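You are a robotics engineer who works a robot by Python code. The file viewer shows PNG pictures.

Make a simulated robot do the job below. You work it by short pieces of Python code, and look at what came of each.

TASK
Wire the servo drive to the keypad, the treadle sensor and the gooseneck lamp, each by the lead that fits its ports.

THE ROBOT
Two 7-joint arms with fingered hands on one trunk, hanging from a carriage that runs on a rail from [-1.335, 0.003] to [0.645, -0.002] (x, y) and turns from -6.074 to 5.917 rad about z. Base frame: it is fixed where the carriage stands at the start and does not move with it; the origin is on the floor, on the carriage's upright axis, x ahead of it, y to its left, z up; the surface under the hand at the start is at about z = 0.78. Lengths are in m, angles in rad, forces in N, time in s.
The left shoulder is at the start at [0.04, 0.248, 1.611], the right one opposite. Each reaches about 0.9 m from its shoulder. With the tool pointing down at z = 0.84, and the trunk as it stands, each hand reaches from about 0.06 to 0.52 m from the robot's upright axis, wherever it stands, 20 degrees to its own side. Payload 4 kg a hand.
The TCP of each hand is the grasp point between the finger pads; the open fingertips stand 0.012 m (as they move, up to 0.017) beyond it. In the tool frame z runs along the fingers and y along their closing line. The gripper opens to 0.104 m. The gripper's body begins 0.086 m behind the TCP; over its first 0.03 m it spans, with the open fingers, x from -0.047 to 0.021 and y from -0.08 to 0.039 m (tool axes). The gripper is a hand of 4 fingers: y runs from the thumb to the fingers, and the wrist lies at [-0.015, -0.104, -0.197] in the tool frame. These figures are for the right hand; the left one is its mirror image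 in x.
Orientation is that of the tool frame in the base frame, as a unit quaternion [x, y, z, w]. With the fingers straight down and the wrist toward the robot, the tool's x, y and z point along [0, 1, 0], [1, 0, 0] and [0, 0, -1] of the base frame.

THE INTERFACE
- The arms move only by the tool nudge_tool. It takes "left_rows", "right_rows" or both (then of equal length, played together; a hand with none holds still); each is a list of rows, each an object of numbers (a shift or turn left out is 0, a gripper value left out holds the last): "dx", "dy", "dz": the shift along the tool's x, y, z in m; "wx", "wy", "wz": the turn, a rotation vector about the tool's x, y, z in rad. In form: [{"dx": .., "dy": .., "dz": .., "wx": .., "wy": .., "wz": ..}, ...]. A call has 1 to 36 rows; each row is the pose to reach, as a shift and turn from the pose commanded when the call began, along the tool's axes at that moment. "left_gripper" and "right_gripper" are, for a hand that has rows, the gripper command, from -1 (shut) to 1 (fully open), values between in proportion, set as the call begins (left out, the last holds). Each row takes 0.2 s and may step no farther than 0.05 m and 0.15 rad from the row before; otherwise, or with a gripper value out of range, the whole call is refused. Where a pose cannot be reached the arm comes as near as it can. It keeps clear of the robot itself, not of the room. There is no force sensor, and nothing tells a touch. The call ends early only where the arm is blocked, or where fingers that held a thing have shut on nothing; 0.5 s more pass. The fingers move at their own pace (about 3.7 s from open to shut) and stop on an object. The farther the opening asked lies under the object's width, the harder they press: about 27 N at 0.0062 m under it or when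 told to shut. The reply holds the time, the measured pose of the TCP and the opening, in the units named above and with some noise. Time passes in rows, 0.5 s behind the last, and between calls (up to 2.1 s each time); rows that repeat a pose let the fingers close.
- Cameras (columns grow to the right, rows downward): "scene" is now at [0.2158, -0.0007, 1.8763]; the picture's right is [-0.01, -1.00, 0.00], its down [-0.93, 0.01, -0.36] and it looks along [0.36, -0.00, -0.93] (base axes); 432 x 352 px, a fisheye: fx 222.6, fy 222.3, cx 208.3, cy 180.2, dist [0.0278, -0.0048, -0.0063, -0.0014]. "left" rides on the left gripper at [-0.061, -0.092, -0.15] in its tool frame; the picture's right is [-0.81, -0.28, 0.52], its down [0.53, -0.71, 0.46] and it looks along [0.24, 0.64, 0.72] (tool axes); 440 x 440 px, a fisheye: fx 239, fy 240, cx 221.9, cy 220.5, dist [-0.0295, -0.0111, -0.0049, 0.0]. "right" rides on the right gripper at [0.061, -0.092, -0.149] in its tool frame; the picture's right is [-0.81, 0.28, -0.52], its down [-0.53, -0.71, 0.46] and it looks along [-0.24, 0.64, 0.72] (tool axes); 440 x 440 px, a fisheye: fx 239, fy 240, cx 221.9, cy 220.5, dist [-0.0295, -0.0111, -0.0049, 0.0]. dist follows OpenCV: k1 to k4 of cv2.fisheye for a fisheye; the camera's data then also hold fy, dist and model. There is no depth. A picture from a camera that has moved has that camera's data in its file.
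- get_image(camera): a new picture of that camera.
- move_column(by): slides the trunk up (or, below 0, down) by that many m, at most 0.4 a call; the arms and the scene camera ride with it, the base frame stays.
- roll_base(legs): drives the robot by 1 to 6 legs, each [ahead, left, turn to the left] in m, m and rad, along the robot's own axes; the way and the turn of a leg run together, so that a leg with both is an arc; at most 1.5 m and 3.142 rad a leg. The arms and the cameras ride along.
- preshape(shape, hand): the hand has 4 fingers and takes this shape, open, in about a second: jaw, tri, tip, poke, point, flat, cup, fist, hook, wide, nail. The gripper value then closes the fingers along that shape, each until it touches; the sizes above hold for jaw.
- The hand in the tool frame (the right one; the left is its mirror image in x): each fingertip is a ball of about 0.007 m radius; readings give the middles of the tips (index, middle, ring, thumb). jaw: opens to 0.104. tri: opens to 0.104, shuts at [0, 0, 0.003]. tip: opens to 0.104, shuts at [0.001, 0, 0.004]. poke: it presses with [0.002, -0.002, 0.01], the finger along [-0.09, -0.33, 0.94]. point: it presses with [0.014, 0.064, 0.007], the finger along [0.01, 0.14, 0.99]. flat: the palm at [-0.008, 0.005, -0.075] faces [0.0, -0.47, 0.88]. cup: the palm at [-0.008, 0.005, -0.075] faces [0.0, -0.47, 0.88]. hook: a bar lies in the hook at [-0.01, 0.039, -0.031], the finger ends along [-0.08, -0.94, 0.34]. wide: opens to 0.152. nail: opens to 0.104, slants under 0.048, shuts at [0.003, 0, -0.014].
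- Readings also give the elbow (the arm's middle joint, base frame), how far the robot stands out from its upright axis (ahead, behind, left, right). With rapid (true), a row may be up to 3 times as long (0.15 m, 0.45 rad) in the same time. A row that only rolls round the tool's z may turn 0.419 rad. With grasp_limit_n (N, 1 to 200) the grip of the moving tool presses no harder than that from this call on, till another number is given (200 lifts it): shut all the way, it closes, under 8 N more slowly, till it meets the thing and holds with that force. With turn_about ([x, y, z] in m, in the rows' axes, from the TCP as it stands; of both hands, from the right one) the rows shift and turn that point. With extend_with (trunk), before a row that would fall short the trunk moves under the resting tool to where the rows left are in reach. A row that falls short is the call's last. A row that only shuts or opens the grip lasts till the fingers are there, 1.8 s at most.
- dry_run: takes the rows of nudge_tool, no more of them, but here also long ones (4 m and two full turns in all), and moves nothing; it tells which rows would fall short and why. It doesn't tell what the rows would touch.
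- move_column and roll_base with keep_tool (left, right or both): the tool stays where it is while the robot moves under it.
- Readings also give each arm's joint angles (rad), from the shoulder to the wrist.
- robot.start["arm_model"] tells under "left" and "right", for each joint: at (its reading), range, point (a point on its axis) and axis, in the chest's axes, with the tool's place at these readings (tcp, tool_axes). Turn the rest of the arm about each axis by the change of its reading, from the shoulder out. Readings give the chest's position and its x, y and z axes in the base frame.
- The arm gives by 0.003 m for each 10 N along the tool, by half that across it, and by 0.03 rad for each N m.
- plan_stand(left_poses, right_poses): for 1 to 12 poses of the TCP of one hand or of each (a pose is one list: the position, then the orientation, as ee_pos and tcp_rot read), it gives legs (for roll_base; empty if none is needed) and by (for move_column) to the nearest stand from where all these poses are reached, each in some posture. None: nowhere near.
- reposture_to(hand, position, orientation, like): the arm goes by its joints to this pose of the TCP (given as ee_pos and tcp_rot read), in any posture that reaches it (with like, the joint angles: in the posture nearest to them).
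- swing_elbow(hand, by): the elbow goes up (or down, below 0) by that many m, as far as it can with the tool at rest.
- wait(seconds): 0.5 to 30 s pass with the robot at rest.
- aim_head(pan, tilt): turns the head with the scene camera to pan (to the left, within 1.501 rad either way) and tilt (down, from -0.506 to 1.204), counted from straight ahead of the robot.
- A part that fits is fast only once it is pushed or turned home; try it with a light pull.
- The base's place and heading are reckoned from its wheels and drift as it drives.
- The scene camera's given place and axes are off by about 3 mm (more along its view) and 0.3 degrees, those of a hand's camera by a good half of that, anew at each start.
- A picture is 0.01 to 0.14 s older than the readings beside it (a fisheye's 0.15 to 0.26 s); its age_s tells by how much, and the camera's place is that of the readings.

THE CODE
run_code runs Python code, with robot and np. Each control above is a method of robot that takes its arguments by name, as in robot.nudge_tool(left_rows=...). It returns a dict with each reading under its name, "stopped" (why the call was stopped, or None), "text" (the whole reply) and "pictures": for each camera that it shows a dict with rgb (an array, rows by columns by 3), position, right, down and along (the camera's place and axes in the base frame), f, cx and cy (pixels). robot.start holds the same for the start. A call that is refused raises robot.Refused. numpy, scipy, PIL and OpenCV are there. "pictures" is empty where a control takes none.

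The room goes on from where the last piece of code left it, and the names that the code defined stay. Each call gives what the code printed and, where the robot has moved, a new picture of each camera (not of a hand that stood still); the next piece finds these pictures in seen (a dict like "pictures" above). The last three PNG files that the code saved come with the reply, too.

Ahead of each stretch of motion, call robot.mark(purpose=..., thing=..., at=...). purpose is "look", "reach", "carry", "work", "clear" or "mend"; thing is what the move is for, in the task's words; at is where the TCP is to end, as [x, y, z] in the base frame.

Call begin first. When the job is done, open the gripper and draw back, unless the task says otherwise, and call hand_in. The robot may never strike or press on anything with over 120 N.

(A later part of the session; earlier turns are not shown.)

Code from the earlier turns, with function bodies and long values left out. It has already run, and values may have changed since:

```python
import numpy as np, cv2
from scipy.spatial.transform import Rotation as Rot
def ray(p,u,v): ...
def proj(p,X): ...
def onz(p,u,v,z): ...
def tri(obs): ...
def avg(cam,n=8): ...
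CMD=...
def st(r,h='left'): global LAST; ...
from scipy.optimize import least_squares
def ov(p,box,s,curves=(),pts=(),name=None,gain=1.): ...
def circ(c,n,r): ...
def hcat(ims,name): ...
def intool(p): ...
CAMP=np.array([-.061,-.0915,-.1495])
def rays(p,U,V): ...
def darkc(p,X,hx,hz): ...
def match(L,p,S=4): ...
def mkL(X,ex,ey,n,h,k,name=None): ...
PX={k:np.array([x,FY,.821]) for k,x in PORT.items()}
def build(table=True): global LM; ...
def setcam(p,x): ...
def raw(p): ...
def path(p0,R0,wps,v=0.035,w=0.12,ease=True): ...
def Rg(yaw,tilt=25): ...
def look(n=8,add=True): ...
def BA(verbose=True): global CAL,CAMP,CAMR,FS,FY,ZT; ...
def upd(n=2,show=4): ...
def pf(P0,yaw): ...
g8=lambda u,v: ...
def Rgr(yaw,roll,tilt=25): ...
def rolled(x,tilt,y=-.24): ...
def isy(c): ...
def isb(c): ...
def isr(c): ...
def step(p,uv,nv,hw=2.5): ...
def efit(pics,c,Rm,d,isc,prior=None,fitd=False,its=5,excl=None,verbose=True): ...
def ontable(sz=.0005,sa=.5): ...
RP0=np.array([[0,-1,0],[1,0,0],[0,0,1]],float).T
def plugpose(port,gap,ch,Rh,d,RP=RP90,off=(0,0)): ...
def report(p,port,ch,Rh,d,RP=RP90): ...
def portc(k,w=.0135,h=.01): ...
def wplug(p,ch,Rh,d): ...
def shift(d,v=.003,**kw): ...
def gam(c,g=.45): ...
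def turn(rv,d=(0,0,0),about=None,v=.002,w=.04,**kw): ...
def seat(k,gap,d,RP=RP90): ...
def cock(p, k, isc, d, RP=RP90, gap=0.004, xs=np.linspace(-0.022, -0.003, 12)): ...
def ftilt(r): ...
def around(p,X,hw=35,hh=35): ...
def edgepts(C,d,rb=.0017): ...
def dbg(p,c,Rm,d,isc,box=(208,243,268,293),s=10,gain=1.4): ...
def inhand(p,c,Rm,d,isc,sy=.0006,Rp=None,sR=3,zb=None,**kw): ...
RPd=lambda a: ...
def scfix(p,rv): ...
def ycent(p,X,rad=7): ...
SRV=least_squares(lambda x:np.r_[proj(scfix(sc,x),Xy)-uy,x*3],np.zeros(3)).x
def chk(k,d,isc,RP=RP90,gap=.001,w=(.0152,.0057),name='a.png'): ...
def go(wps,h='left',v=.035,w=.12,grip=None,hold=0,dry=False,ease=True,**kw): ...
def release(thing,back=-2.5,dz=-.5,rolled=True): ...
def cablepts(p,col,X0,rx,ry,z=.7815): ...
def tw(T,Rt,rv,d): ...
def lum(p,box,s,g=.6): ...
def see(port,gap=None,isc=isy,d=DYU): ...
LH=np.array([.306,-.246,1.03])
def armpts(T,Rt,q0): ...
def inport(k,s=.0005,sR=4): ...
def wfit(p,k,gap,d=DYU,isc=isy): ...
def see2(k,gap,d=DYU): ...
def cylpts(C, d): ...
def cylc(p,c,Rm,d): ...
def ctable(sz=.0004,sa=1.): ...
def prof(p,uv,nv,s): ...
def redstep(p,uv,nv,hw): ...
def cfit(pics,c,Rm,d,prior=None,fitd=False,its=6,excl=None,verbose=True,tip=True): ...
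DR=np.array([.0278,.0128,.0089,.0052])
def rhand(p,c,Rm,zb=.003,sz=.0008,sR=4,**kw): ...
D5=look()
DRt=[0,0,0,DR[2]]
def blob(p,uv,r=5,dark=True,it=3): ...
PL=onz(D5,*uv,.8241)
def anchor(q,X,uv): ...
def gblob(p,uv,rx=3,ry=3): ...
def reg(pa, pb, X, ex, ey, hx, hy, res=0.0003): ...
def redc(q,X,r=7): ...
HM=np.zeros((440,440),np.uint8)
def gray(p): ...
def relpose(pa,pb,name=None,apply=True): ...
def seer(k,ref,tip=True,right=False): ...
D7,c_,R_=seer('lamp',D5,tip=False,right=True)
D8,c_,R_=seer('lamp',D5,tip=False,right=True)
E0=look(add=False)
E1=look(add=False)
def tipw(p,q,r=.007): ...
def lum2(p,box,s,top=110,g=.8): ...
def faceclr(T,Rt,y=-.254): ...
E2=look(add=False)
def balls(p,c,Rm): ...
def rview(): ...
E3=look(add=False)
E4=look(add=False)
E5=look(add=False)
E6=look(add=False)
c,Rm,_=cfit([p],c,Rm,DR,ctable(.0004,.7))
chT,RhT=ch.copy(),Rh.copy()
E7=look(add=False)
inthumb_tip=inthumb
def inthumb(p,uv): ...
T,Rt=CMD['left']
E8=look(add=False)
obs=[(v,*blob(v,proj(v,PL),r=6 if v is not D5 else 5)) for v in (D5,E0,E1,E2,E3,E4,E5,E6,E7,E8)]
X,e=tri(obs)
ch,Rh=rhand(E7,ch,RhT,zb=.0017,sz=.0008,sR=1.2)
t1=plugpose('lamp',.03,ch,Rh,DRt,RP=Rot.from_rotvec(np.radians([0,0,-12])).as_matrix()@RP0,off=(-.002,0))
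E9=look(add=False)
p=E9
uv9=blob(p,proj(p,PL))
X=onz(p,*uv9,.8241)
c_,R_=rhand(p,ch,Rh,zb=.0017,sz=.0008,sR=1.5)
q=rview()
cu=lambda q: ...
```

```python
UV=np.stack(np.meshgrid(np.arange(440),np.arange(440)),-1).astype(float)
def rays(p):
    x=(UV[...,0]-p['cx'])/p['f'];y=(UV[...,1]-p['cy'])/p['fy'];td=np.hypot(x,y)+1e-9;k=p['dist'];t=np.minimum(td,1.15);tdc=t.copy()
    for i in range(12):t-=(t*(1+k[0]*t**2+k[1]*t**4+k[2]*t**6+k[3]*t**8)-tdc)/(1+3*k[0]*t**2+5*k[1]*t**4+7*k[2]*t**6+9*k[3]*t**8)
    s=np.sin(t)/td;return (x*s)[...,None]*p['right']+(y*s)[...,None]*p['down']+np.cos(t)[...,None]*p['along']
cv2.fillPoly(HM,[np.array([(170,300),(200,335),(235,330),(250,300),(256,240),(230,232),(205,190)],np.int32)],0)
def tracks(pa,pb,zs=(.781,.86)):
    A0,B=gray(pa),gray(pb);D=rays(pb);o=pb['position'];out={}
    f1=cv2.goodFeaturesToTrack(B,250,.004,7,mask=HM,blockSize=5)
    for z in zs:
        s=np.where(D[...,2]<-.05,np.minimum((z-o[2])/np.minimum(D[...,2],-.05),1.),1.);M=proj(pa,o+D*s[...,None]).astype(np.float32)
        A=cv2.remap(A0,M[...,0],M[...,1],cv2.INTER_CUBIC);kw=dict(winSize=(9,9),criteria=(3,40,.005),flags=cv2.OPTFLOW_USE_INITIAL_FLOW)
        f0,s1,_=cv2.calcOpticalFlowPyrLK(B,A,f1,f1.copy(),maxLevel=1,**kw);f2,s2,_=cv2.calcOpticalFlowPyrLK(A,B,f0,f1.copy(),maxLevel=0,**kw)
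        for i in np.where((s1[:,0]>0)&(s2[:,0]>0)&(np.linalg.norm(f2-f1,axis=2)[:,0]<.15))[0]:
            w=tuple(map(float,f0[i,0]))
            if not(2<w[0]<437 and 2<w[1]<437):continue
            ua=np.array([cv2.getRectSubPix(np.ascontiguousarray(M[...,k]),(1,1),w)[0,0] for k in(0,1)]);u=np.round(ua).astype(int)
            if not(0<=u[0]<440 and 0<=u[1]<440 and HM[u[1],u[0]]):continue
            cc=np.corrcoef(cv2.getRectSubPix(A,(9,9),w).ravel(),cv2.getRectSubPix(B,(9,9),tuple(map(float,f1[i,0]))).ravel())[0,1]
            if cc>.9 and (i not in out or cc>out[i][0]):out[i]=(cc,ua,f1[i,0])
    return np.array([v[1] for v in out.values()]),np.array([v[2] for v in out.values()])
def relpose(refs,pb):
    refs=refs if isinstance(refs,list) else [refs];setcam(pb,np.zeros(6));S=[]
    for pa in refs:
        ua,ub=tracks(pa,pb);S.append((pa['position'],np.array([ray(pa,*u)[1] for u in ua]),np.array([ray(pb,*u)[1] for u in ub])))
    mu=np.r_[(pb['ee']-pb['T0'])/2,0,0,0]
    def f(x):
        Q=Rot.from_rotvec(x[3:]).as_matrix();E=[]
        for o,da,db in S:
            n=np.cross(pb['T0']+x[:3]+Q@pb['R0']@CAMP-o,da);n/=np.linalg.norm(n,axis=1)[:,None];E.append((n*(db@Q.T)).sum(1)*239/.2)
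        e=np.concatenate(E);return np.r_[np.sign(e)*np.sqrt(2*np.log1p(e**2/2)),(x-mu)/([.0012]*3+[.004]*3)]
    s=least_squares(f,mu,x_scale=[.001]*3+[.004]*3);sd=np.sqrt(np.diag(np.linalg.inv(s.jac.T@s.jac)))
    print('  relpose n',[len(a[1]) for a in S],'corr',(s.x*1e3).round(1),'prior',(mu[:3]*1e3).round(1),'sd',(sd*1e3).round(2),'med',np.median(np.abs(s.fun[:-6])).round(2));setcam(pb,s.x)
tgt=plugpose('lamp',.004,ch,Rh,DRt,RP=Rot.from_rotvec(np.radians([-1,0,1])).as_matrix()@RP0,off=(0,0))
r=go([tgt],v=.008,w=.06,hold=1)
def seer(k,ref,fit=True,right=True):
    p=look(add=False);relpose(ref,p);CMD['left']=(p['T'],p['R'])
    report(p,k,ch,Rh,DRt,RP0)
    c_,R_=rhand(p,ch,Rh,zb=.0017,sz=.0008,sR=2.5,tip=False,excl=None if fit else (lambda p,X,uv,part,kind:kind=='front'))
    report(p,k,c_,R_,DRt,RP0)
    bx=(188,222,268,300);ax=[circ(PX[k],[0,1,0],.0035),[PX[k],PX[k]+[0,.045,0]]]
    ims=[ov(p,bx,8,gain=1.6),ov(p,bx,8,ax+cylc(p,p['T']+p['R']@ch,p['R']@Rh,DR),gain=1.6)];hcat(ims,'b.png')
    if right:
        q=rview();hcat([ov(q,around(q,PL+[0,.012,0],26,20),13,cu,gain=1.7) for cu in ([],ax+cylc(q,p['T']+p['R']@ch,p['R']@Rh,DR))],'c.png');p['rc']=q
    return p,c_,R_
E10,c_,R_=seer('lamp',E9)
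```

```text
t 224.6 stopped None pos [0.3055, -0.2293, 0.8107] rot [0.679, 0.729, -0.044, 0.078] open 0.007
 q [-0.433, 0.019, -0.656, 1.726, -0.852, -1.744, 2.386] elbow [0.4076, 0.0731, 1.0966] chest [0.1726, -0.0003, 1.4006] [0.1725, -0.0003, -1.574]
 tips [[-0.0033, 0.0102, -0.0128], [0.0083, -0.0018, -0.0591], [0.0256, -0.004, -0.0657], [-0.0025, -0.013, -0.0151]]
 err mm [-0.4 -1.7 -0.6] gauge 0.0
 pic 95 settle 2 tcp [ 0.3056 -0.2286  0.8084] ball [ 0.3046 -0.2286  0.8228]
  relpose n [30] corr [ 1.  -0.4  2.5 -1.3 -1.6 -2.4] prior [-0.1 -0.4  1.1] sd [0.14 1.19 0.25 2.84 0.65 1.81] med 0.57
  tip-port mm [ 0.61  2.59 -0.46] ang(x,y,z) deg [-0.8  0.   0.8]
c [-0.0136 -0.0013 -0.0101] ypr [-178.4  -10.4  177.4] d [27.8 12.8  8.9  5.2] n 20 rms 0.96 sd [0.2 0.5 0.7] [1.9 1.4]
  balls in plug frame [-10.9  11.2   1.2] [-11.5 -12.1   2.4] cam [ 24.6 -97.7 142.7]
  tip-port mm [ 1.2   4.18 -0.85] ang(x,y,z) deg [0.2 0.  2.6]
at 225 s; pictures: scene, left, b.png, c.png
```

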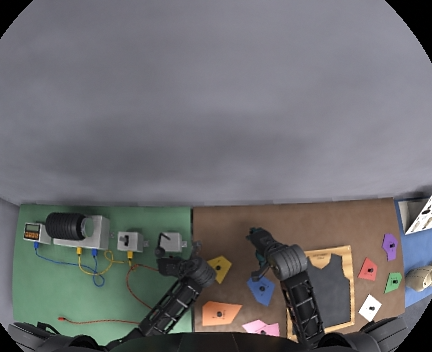

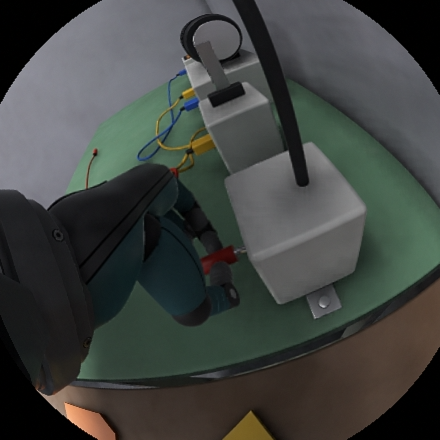

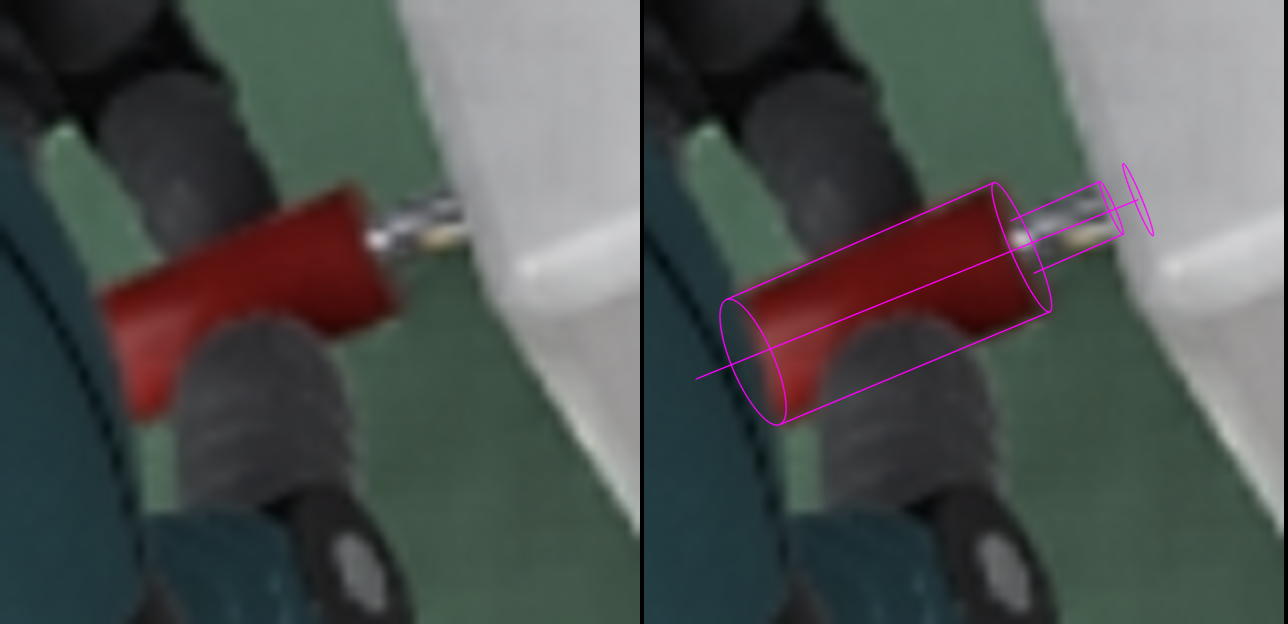

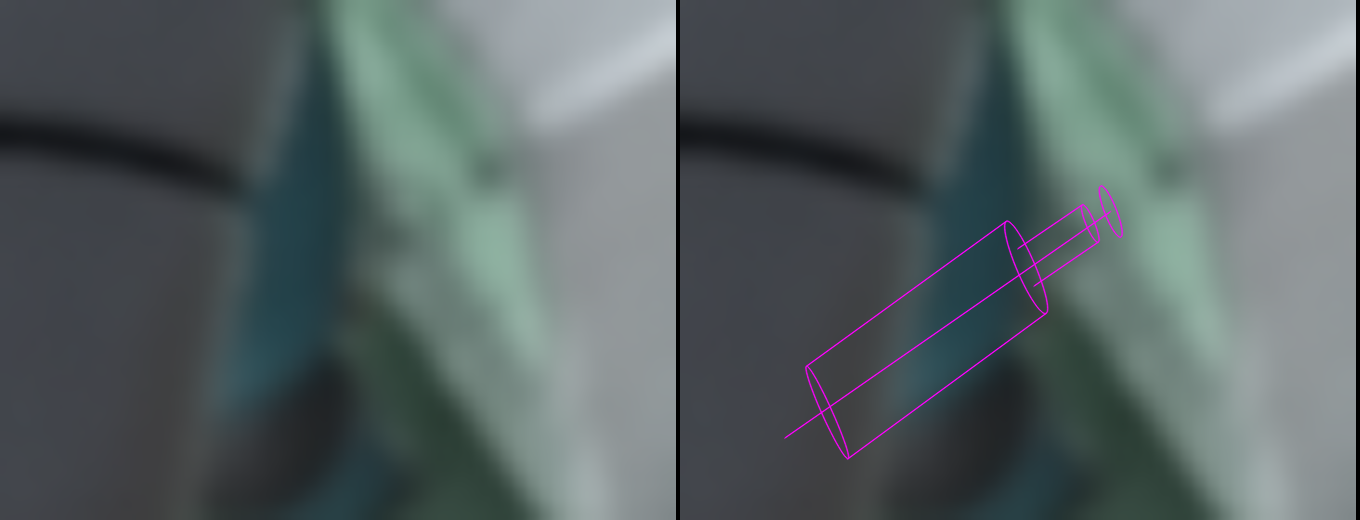

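```python
relpose([D7,D8,D5],E10);e1=report(E10,'lamp',ch,Rh,DRt,RP0)
relpose([E9,E8],E10);e2=report(E10,'lamp',ch,Rh,DRt,RP0)
relpose([E9,D7,D5],E10);e3=report(E10,'lamp',ch,Rh,DRt,RP0)
CMD['left']=(E10['T'],E10['R'])
e=(e1+e2+e3)/3*1e3;print(e)
if np.hypot(e[0],e[2])<1.6:
    T,Rt=CMD['left']
    robot.mark(purpose='work',thing='red lead plug into the gooseneck lamp port',at=(T+[0,-.012,0]).tolist())
    r=go([(T+np.array([-e[0],-1.8,-e[2]])*1e-3,Rt),(T+np.array([-e[0]-.3,-e[1]-5.5,-e[2]+.3])*1e-3,Rt)],v=.003)
    E11,c_,R_=seer('lamp',[E9,D7,D5],fit=False,right=False)
```

```text
relpose n [28, 34, 18] corr [ 0.9 -1.6  0.2 -0.8 -3.7 -3.5] prior [-0.1 -0.4  1.1] sd [0.14 0.28 0.28 2.14 1.12 1.12] med 1.2
  tip-port mm [ 0.47  1.33 -2.75] ang(x,y,z) deg [-0.8 -0.1  0.8]
  relpose n [30, 12] corr [ 0.8  3.   2.7  1.7 -1.8 -1.3] prior [-0.1 -0.4  1.1] sd [0.09 0.47 0.19 2.16 0.51 1.23] med 0.95
  tip-port mm [ 0.46  5.94 -0.3 ] ang(x,y,z) deg [-0.6 -0.   0.9]
  relpose n [30, 28, 18] corr [ 1.2  0.7  2.3 -3.4 -1.9 -5.1] prior [-0.1 -0.4  1.1] sd [0.08 0.12 0.14 1.78 0.44 0.7 ] med 1.02
  tip-port mm [ 0.72  3.71 -0.62] ang(x,y,z) deg [-0.9 -0.   0.7]
[ 0.554   3.6627 -1.2246]
t 226.3 stopped None pos [0.3053, -0.2362, 0.8115] rot [0.679, 0.729, -0.044, 0.077] open 0.006
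 q [-0.419, 0.012, -0.651, 1.721, -0.85, -1.747, 2.374] elbow [0.4049, 0.0662, 1.0933] chest [0.1727, 0.0002, 1.4006] [0.1725, -0.0003, -1.574]
 tips [[-0.0033, 0.0102, -0.0128], [0.0083, -0.0018, -0.0591], [0.0256, -0.004, -0.0657], [-0.0033, -0.012, -0.0161]]
 err mm [-0.6  0.8 -0.8] gauge -0.5
 pic 96 settle 2 tcp [ 0.3052 -0.2357  0.8108] ball [ 0.3041 -0.2357  0.8252]
  relpose n [21, 18, 17] corr [ 0.5  0.5  0.5 -5.1 -1.4 -4.2] prior [ 0.1 -0.3  0.3] sd [0.09 0.16 0.15 2.1  0.55 0.92] med 0.99
  tip-port mm [-0.43 -3.61 -0.04] ang(x,y,z) deg [-1.  -0.   0.7]
c [-0.009  -0.0009 -0.0117] ypr [-178.    -8.   177.3] d [27.8 12.8  8.9  5.2] n 8 rms 0.79 sd [9.8 0.6 1.6] [2.1 1.6]
  balls in plug frame [-6.2 10.8  0.7] [ -5.9 -11.5   3. ] cam [ 36.  -97.9 140.5]
  tip-port mm [0.19 2.8  0.69] ang(x,y,z) deg [-2.3 -0.   2. ]
at 226 s; pictures: scene, left, b.png
```

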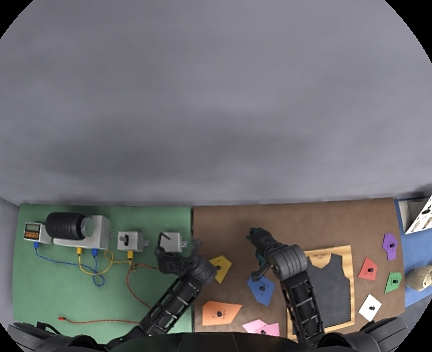

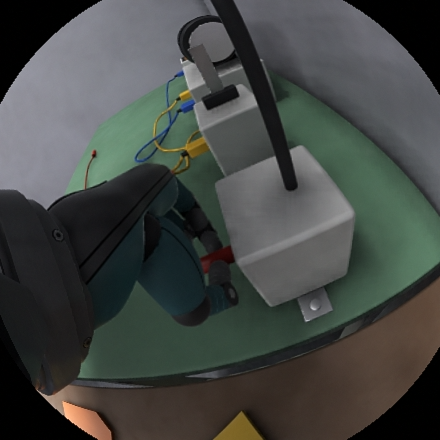

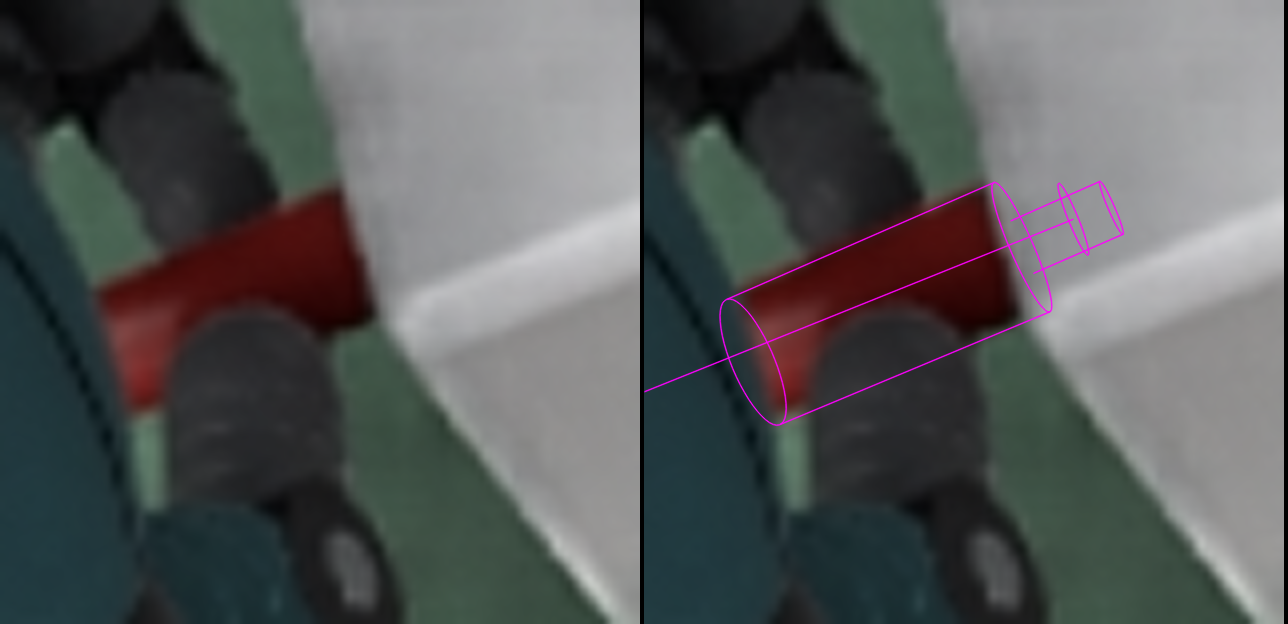

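```python
r=turn([0,0,1.5],[0,-5,.2],v=.003,w=.03)
E12,c_,R_=seer('lamp',[E9,D7,D5,E10],fit=False,right=False)
hcat([ov(q,(188,222,252,300),8,gain=1.8) for q in(E10,E11,E12)],'b.png')
```

```text
t 227.2 stopped None pos [0.3079, -0.235, 0.8113] rot [0.67, 0.738, -0.039, 0.077] open 0.0059
 q [-0.408, -0.002, -0.637, 1.71, -0.848, -1.759, 2.379] elbow [0.4022, 0.0638, 1.0917] chest [0.172, 0.0008, 1.4005] [0.1725, -0.0003, -1.574]
 tips [[-0.0082, 0.0102, -0.0131], [0.0083, -0.0018, -0.0591], [0.0256, -0.004, -0.0657], [-0.0021, -0.0112, -0.0162]]
 err mm [ 2.3  5.2 -0.2] gauge -1.6
 pic 97 settle 5 tcp [ 0.3068 -0.2363  0.8099] ball [ 0.3057 -0.2365  0.8242]
  relpose n [24, 18, 11, 68] corr [ 1.  -0.1  0.3 -5.9 -2.4 -6.5] prior [0.5 0.6 0.7] sd [0.06 0.16 0.11 1.21 0.41 0.75] med 1.27
  tip-port mm [ 2.27 -4.88 -1.34] ang(x,y,z) deg [-0.6 -0.4  2.3]
c [-0.0129 -0.0015 -0.0108] ypr [-172.9  -11.6  176.4] d [27.8 12.8  8.9  5.2] n 10 rms 0.6 sd [9.7 1.3 2.1] [2.  1.5]
  balls in plug frame [-6.4 11.   1.7] [-10.4 -11.1   2.7] cam [ 30.6 -94.7 143. ]
  tip-port mm [ 1.69 -2.5  -1.42] ang(x,y,z) deg [ 2.  -0.3 -1.3]
at 227 s; pictures: scene, b.png
```

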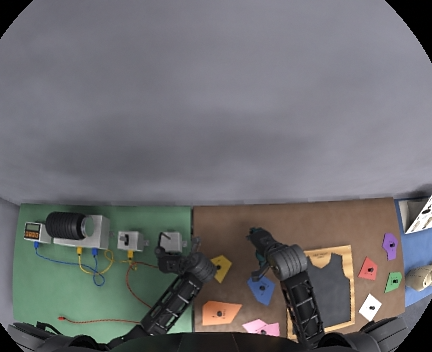

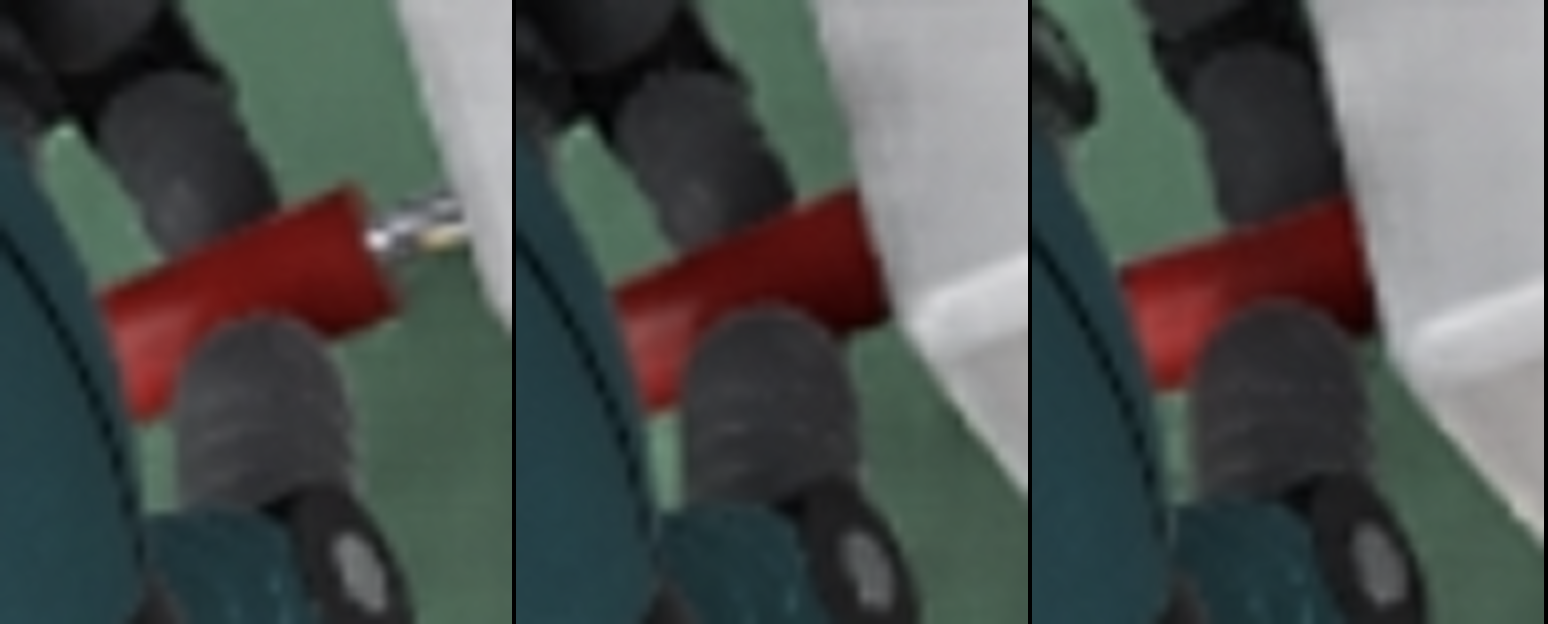

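```python
hcat([ov(q,(130,130,300,340),4,gain=1.9) for q in(E11,E12)],'a.png')
q=rview();ov(q,(0,0,220,260),4,gain=1.8,name='b.png')
S=scfix(avg('scene',16),SRV)
ov(S,(130,215,230,305),9,gain=1.5,name='c.png');
print(faceclr(E12['T'],E12['R']))
qq,e,ps=armpts(E12['T'],E12['R'],np.array(LAST['left_joint angles']));print([x.round(3) for x in ps[3:]],[np.linalg.norm(x-LH).round(3) for x in ps[3:]],E12['position'])
```

```text
[np.float64(11.4), np.float64(14.4), np.float64(11.1), np.float64(10.8), np.float64(6.5)]
[array([0.403, 0.066, 1.093]), array([ 0.333, -0.013,  1.042]), array([ 0.19 , -0.199,  0.997]), array([ 0.226, -0.203,  0.955])] [np.float64(0.333), np.float64(0.235), np.float64(0.129), np.float64(0.118)] [ 0.2105 -0.2808  0.9643]
at 227 s; pictures: a.png, b.png, c.png
```

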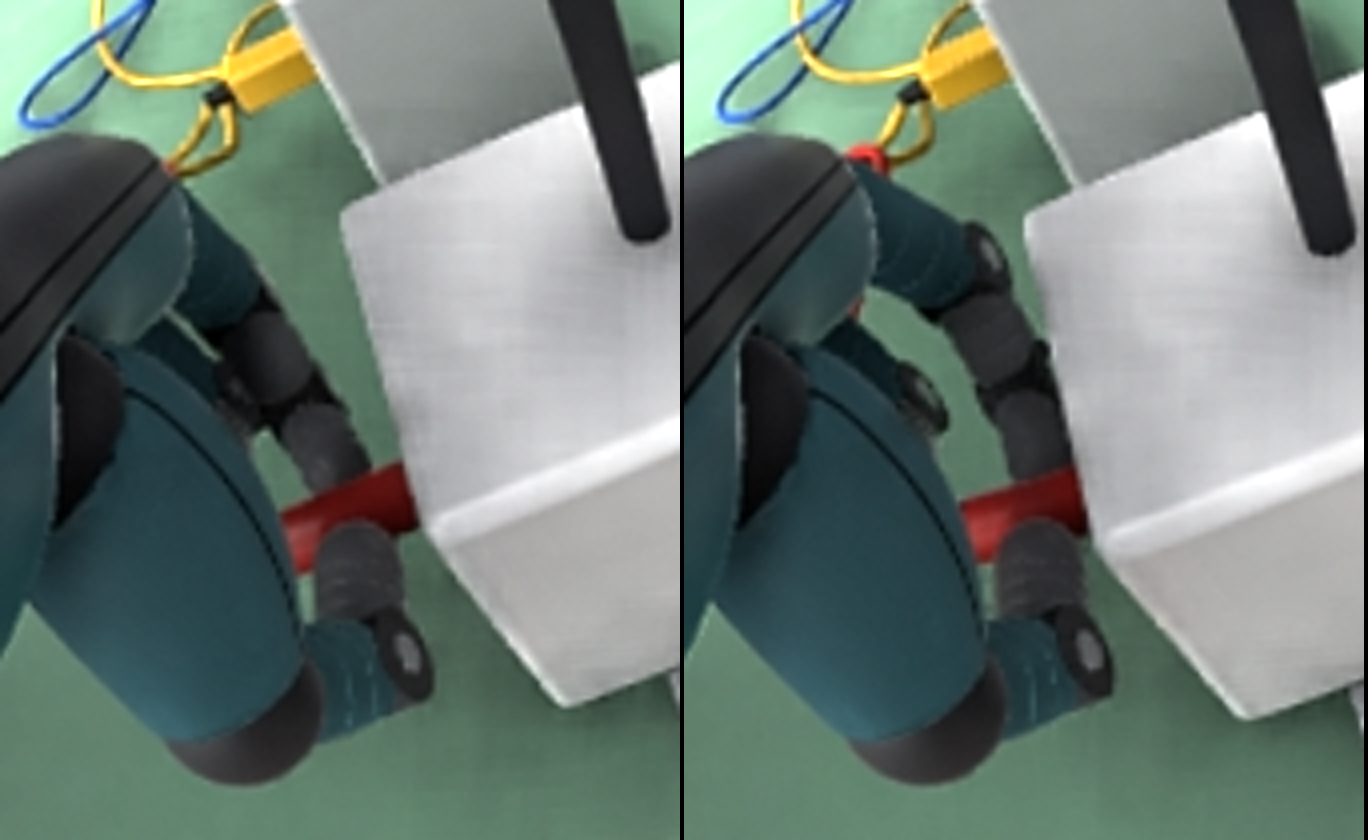

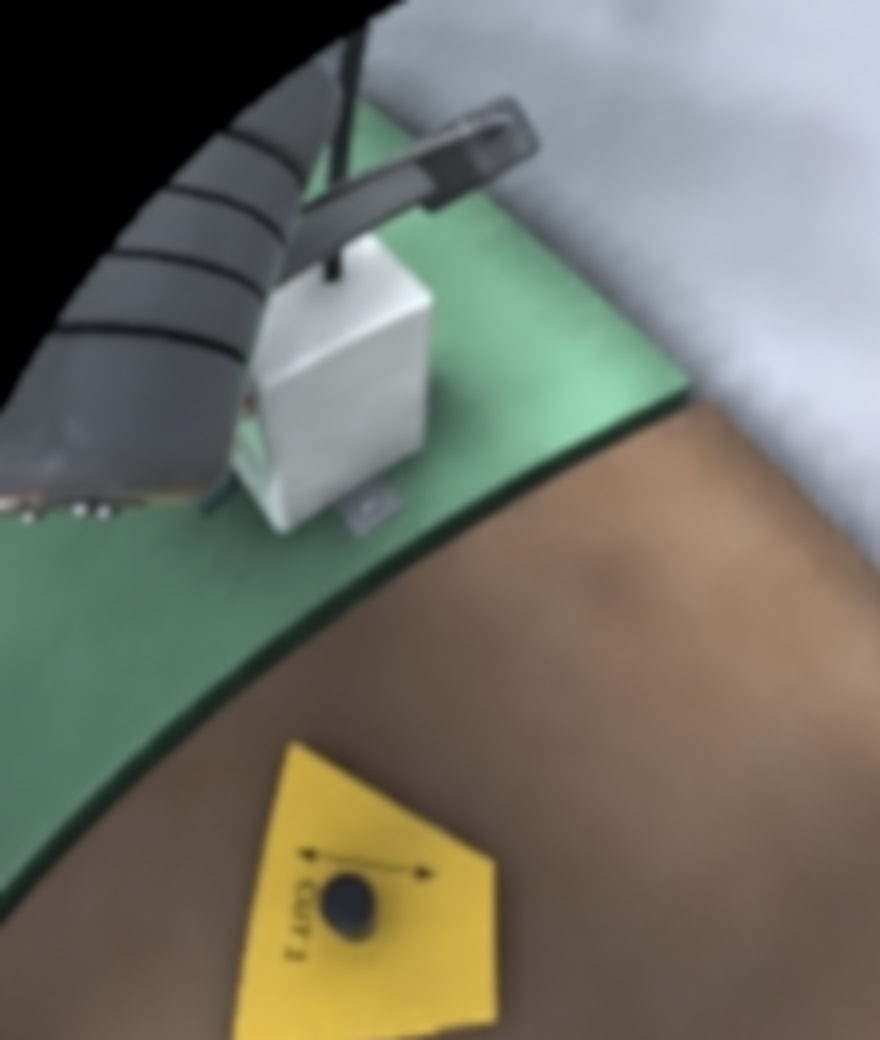

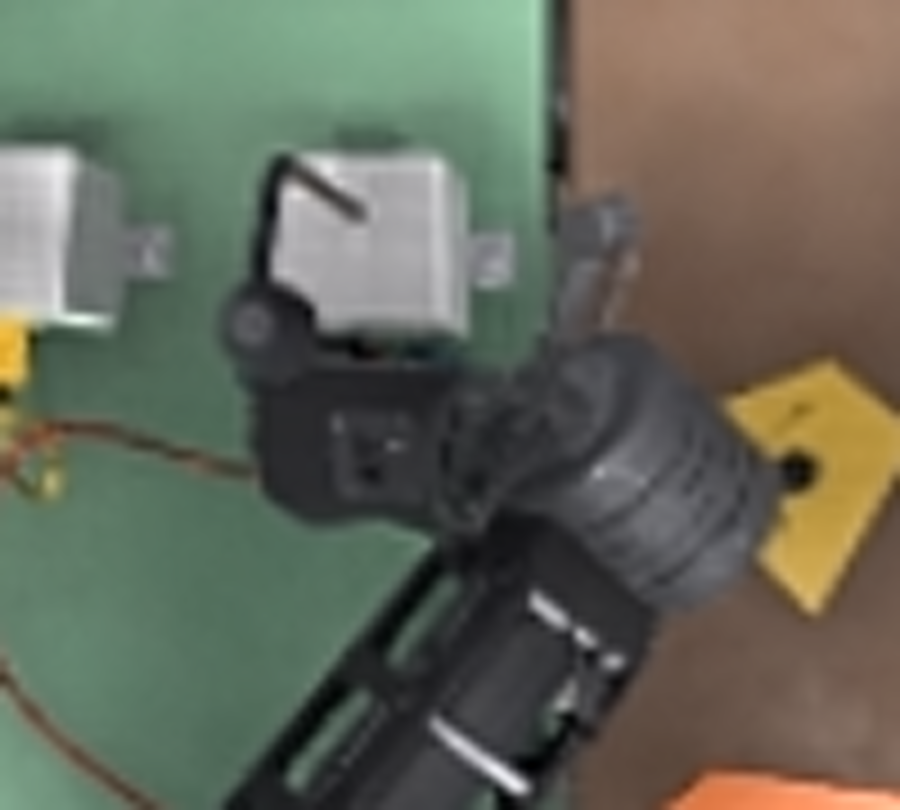

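```python
r=robot.wait(seconds=.5);st(r);print(ftilt(r),np.array(r['chest axes'])[2])
E13,c_,R_=seer('lamp',[E9,D7,D5,E10],fit=False,right=False)
hcat([ov(q,(188,222,252,300),8,gain=1.8) for q in(E11,E12,E13)],'b.png')
```

```text
t 227.7 stopped None pos [0.3065, -0.2368, 0.811] rot [0.669, 0.738, -0.041, 0.078] open 0.0058
 q [-0.408, -0.003, -0.637, 1.709, -0.848, -1.759, 2.379] elbow [0.3993, 0.0635, 1.0935] chest [0.1718, 0.0006, 1.4005] [0.1725, -0.0003, -1.574]
 tips [[-0.0063, 0.0099, -0.0125], [0.0083, -0.0018, -0.0591], [0.0256, -0.004, -0.0657], [-0.0021, -0.0112, -0.0162]]
-1.3 [-0.0002 -0.0013  1.    ]
 pic 98 settle 2 tcp [ 0.3055 -0.236   0.81  ] ball [ 0.3044 -0.2362  0.8244]
  relpose n [20, 21, 16, 64] corr [ 2.2 -0.9  0.6 -3.4 -3.4 -1.9] prior [ 0.5 -0.4  0.5] sd [0.06 0.16 0.1  1.23 0.37 0.72] med 1.1
  tip-port mm [ 2.19 -5.47 -0.95] ang(x,y,z) deg [-0.5 -0.4  2.3]
c [-0.0096 -0.0012 -0.0113] ypr [-172.2  -12.1  176.3] d [27.8 12.8  8.9  5.2] n 8 rms 0.62 sd [9.6 1.3 2.1] [2.1 1.6]
  balls in plug frame [-4.9 10.5  0.8] [ -7.  -11.1   2.8] cam [ 33.8 -94.3 143.5]
  tip-port mm [ 1.5   0.24 -1.17] ang(x,y,z) deg [ 2.5 -0.3 -1.9]
at 228 s; pictures: scene, b.png
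```

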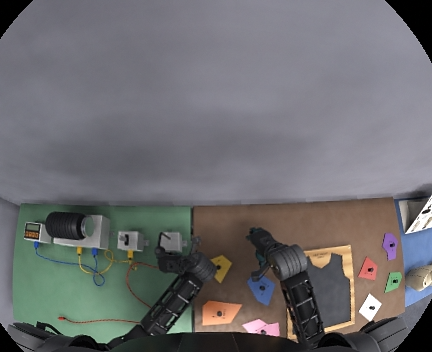

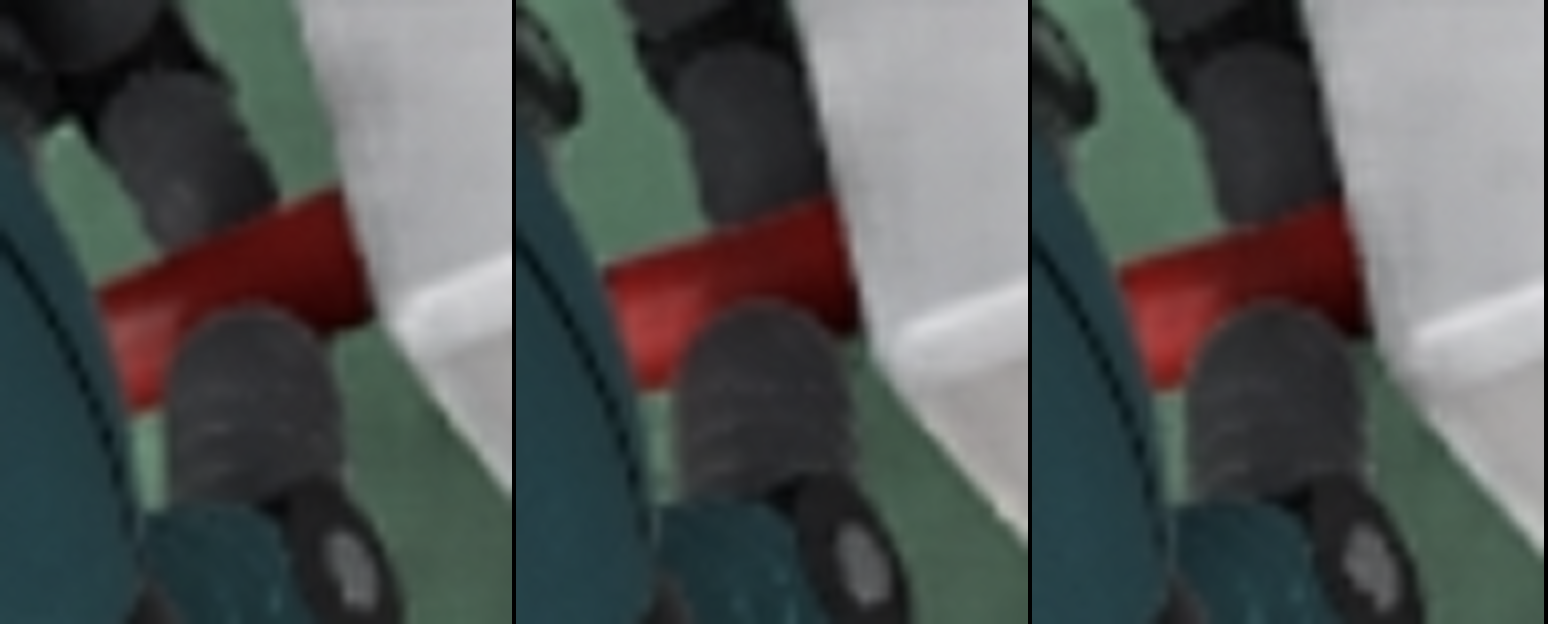

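```python
r=turn([0,0,1.5],[-2.6,-4.5,.6],v=.003,w=.03,hold=2)
E14,c_,R_=seer('lamp',[E9,D7,D5,E10],fit=False,right=False)
hcat([ov(q,(188,222,252,300),8,gain=1.8) for q in(E11,E13,E14)],'b.png')
hcat([ov(q,(130,130,300,340),4,gain=1.9) for q in(E13,E14)],'a.png')
```

```text
t 229.1 stopped None pos [0.3056, -0.2413, 0.8126] rot [0.659, 0.747, -0.043, 0.08] open 0.0056
 q [-0.398, -0.023, -0.628, 1.696, -0.85, -1.766, 2.393] elbow [0.393, 0.059, 1.0916] chest [0.172, 0.0008, 1.4005] [0.1725, -0.0003, -1.574]
 tips [[-0.0063, 0.0099, -0.0125], [0.0083, -0.0018, -0.0591], [0.0256, -0.004, -0.0657], [-0.0046, -0.0115, -0.0158]]
 err mm [0.5 0.1 1.4] gauge -1.6
 pic 99 settle 7 tcp [ 0.3027 -0.2408  0.8116] ball [ 0.3016 -0.2409  0.826 ]
  relpose n [15, 14, 13, 49] corr [ 1.2 -0.2  0.2 -0.7  0.8 -5.5] prior [ 1.4 -0.3  0.5] sd [0.05 0.28 0.12 1.38 0.41 0.68] med 0.89
  tip-port mm [-0.88 -9.52  0.35] ang(x,y,z) deg [-0.7 -0.1  3.9]
c [-0.0087 -0.0006 -0.0119] ypr [-177.1   -8.6  177.2] d [27.8 12.8  8.9  5.2] n 7 rms 0.86 sd [9.8 0.7 1.6] [2.1 1.7]
  balls in plug frame [-3.  10.3  0.7] [ -4.1 -11.2   2.8] cam [ 36.3 -97.6 140.8]
  tip-port mm [-0.54 -2.74  1.12] ang(x,y,z) deg [-1.4 -0.1  4.3]
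at 229 s; pictures: scene, left, b.png, a.png
```

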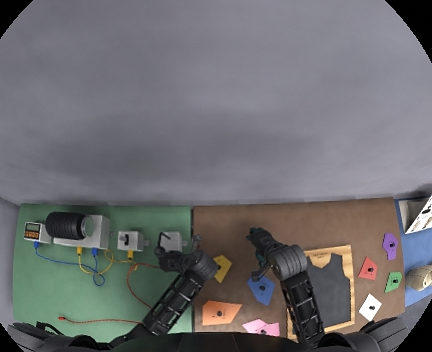

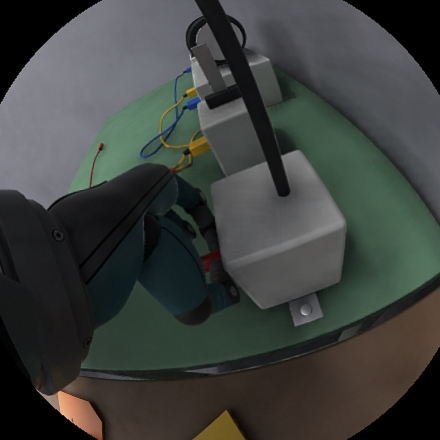

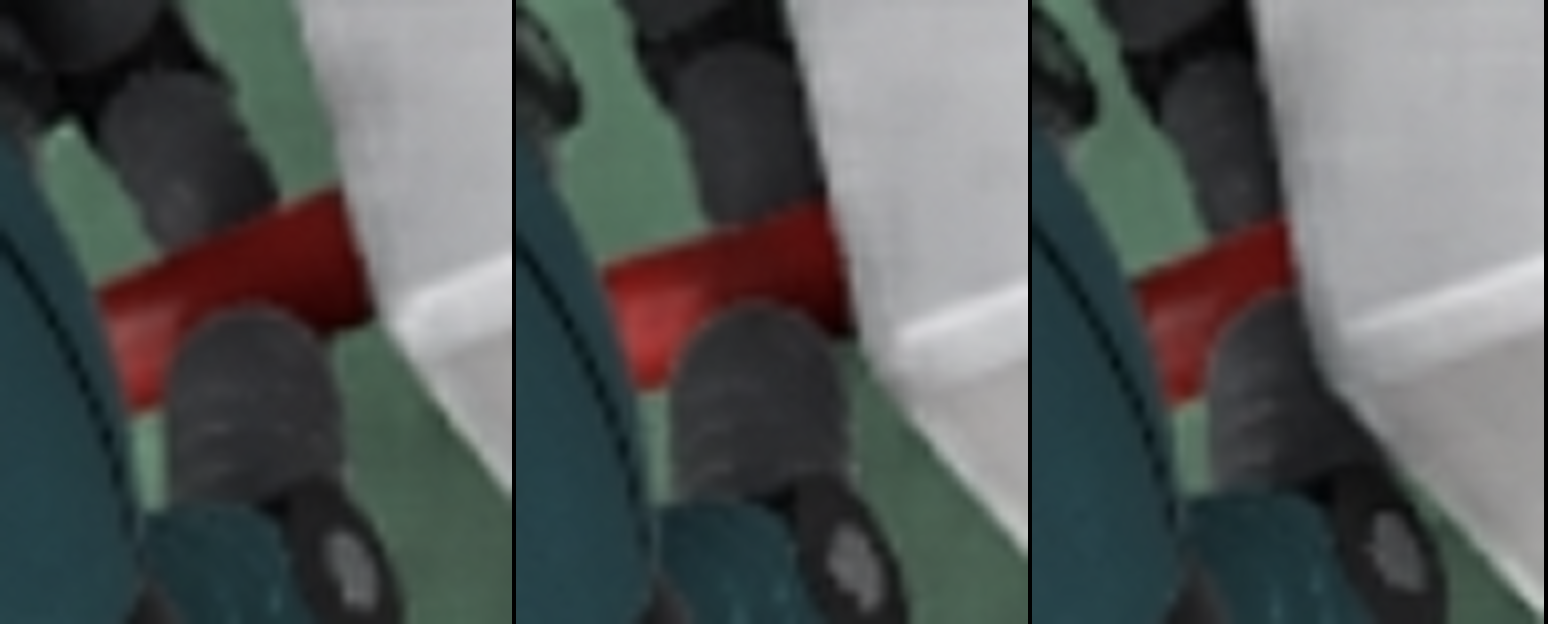

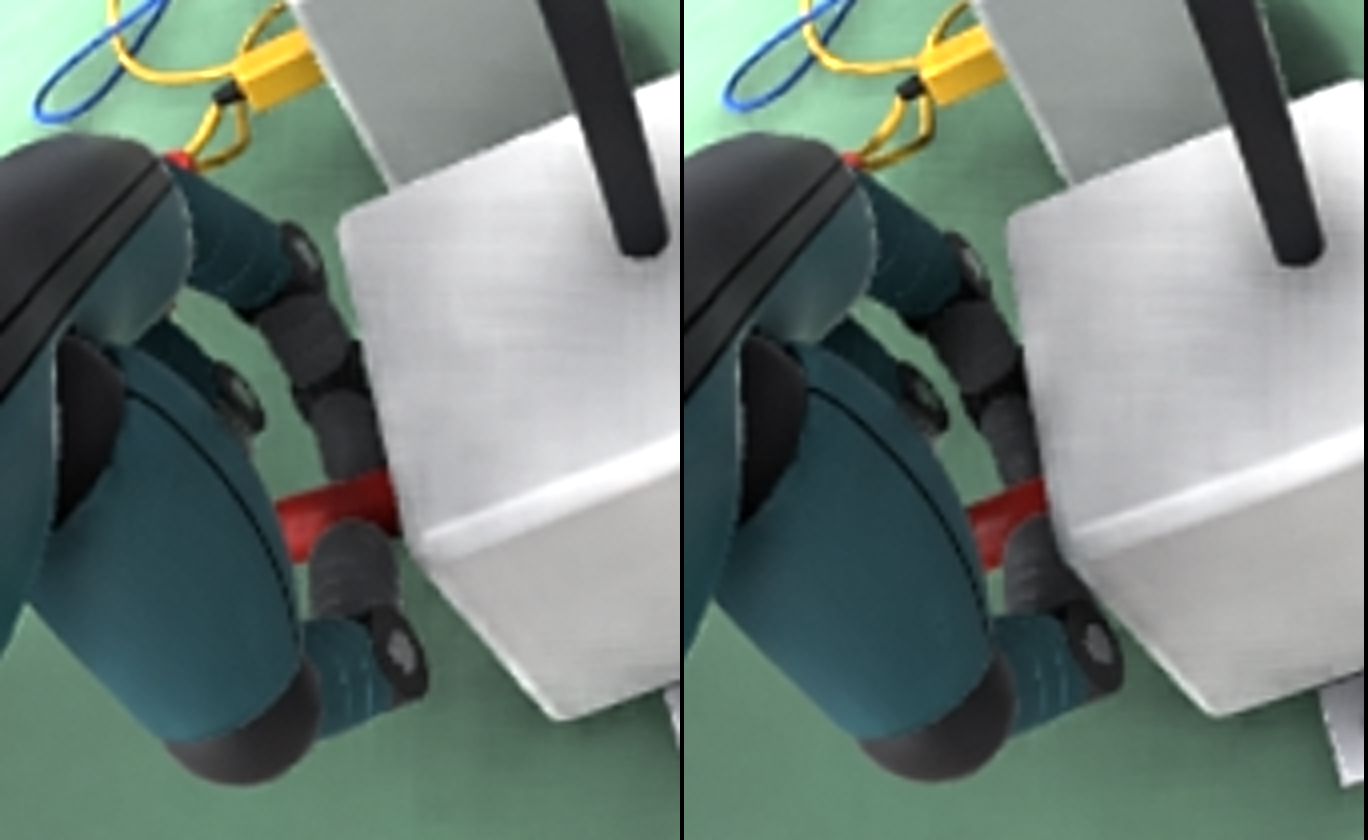

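```python
r=turn([0,0,-.5],[.3,-3.5,0],v=.003,w=.03,hold=3)
E15,c_,R_=seer('lamp',[E9,D7,D5,E10],fit=False,right=False)
def reargap(p,k):
    # gap from the rear rim of the body, taking the plug to lie on the port's axis
    o=[]
    for g in(0,):
        c=PX[k]+[0,g,0]
        for X,m,part,kind in cylpts(RP0.T@(p['position']-c),DR):
            if kind!='rear':continue
            uv=proj(p,c+RP0@X);nv=proj(p,c+RP0@X+[0,.001,0])-uv;k_=np.linalg.norm(nv);s=redstep(p,uv,nv/k_,5)
            o.append(None if s is None else round(float(s/k_),1))
    return o
for q in (E13,E14,E15):print(reargap(q,'lamp'))
hcat([ov(q,(188,222,252,300),8,cylc(q,PL,RP0,DR),gain=1.8) for q in(E13,E14,E15)],'b.png')
```

```text
t 230.6 stopped None pos [0.3041, -0.2424, 0.8115] rot [0.661, 0.745, -0.042, 0.08] open 0.0057
 q [-0.386, -0.009, -0.641, 1.696, -0.836, -1.773, 2.396] elbow [0.3993, 0.056, 1.0896] chest [0.172, 0.0012, 1.4006] [0.1725, -0.0003, -1.574]
 tips [[-0.0063, 0.0099, -0.0125], [0.0083, -0.0018, -0.0591], [0.0256, -0.004, -0.0657], [-0.0046, -0.0115, -0.0158]]
 err mm [-0.1  2.1 -0.3] gauge -2.1
 pic 100 settle 7 tcp [ 0.3042 -0.2419  0.8113] ball [ 0.3031 -0.242   0.8257]
  relpose n [17, 18, 10, 42] corr [ 0.2  0.2  0.5 -1.7  0.  -2.6] prior [-0.  -0.2  0.1] sd [0.06 0.18 0.09 1.18 0.37 0.6 ] med 0.83
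  tip-port mm [ -0.69 -10.24   0.38] ang(x,y,z) deg [-0.8 -0.1  3.5]
c [-0.0059 -0.0005 -0.0123] ypr [-176.4   -9.1  177.1] d [27.8 12.8  8.9  5.2] n 7 rms 0.98 sd [9.8 0.8 1.7] [2.1 1.7]
  balls in plug frame [-0.3 10.4  0.7] [ -1.1 -11.2   2.8] cam [ 39.1 -97.1 141.2]
  tip-port mm [-0.6  -0.63  0.97] ang(x,y,z) deg [-1.  -0.1  3.2]
[1.3, 1.2, 1.0, 0.9, 0.9, 1.0, 1.1, 1.4, None, None]
[None, -3.0, -3.0, -3.0, -3.0, None, -2.9, -2.7, -2.5, -2.3]
[None, None, None, None, None, None, None, -3.3, -3.1, -2.8]
at 231 s; pictures: scene, b.png
```

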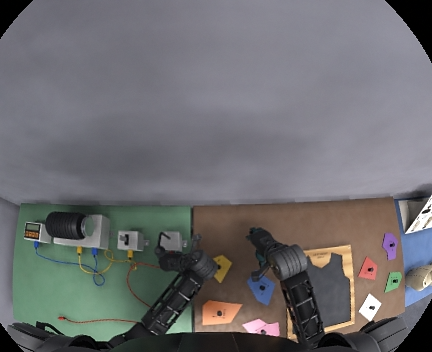

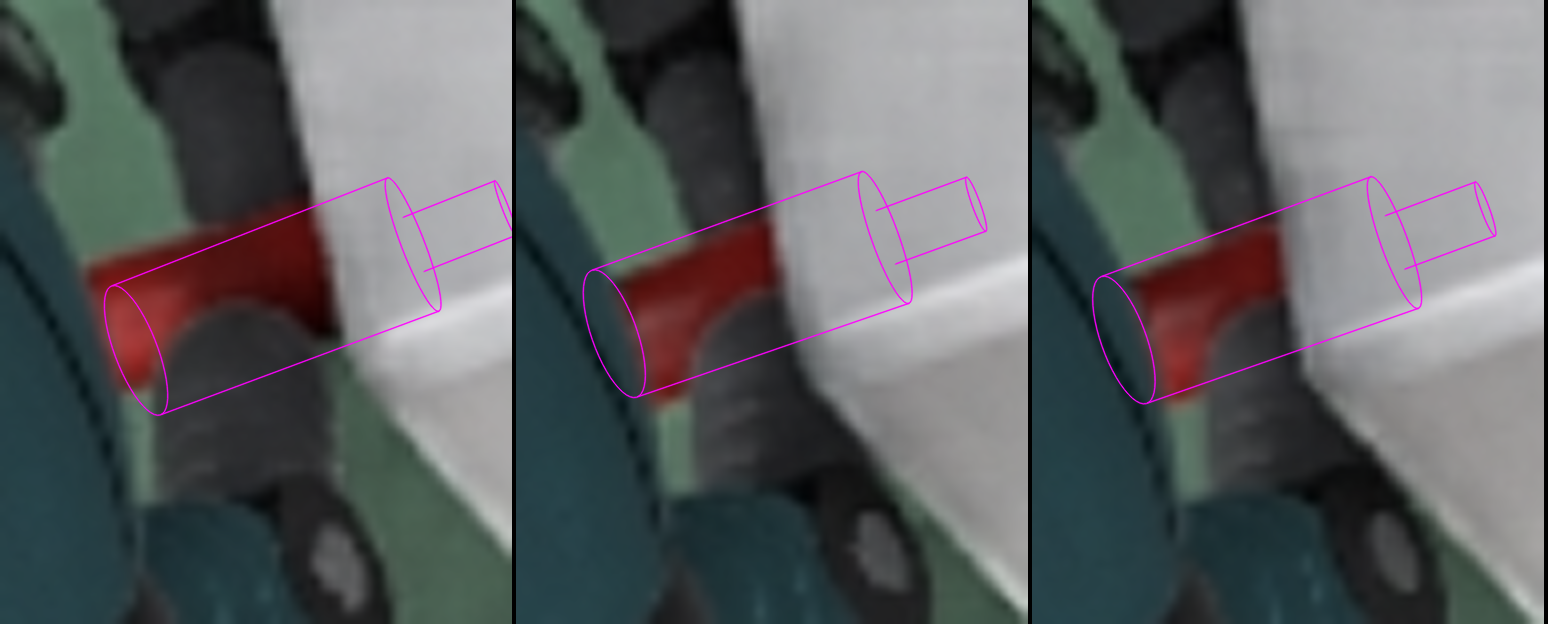

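```python
T,Rt=CMD['left']
robot.mark(purpose='work',thing='light pull on the red plug in the gooseneck lamp',at=(T+[0,.003,0]).tolist())
r=turn([0,0,-2.5],[1.5,13,-.8],v=.007,w=.05,hold=1)
E16,c_,R_=seer('lamp',[E9,D7,D5,E10],fit=False,right=False)
print(reargap(E16,'lamp'))
hcat([ov(q,(188,222,252,300),8,cylc(q,PL,RP0,DR),gain=1.8) for q in(E15,E16)],'b.png')
```

```text
t 231.7 stopped None pos [0.3054, -0.2395, 0.8128] rot [0.677, 0.73, -0.045, 0.082] open 0.0055
 q [-0.407, 0.014, -0.658, 1.716, -0.846, -1.756, 2.381] elbow [0.4045, 0.0658, 1.0936] chest [0.1717, -0.0013, 1.4031] [0.1725, -0.0003, -1.574]
 tips [[-0.0063, 0.0099, -0.0125], [0.0083, -0.0018, -0.0591], [0.0256, -0.004, -0.0657], [-0.0061, -0.0122, -0.0146]]
 err mm [ -0.4 -10.7   1.8] gauge 0.3
 pic 101 settle 2 tcp [ 0.305  -0.2396  0.8111] ball [ 0.3039 -0.2396  0.8255]
  relpose n [26, 20, 16, 61] corr [ 0.3  0.   0.9 -5.8 -1.3 -4.6] prior [0.2 0.  0.9] sd [0.06 0.14 0.09 0.97 0.36 0.61] med 1.15
  tip-port mm [-0.81 -7.89  0.79] ang(x,y,z) deg [-1.3 -0.2  0.8]
c [ 0.0062  0.0002 -0.0138] ypr [-175.8   -9.3  177. ] d [27.8 12.8  8.9  5.2] n 3 rms 1.06 sd [9.8 0.9 1.8] [2.3 1.9]
  balls in plug frame [11.8 10.6  1.2] [ 12.8 -11.6   2.3] cam [ 51.6 -96.4 141.9]
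  tip-port mm [-0.58 13.84  0.48] ang(x,y,z) deg [-1.2 -0.2  0. ]
[-2.4, -2.8, -2.7, -2.5, -2.4, -2.4, -2.3, -2.0, -1.8, -1.5]
at 232 s; pictures: scene, right, b.png
```

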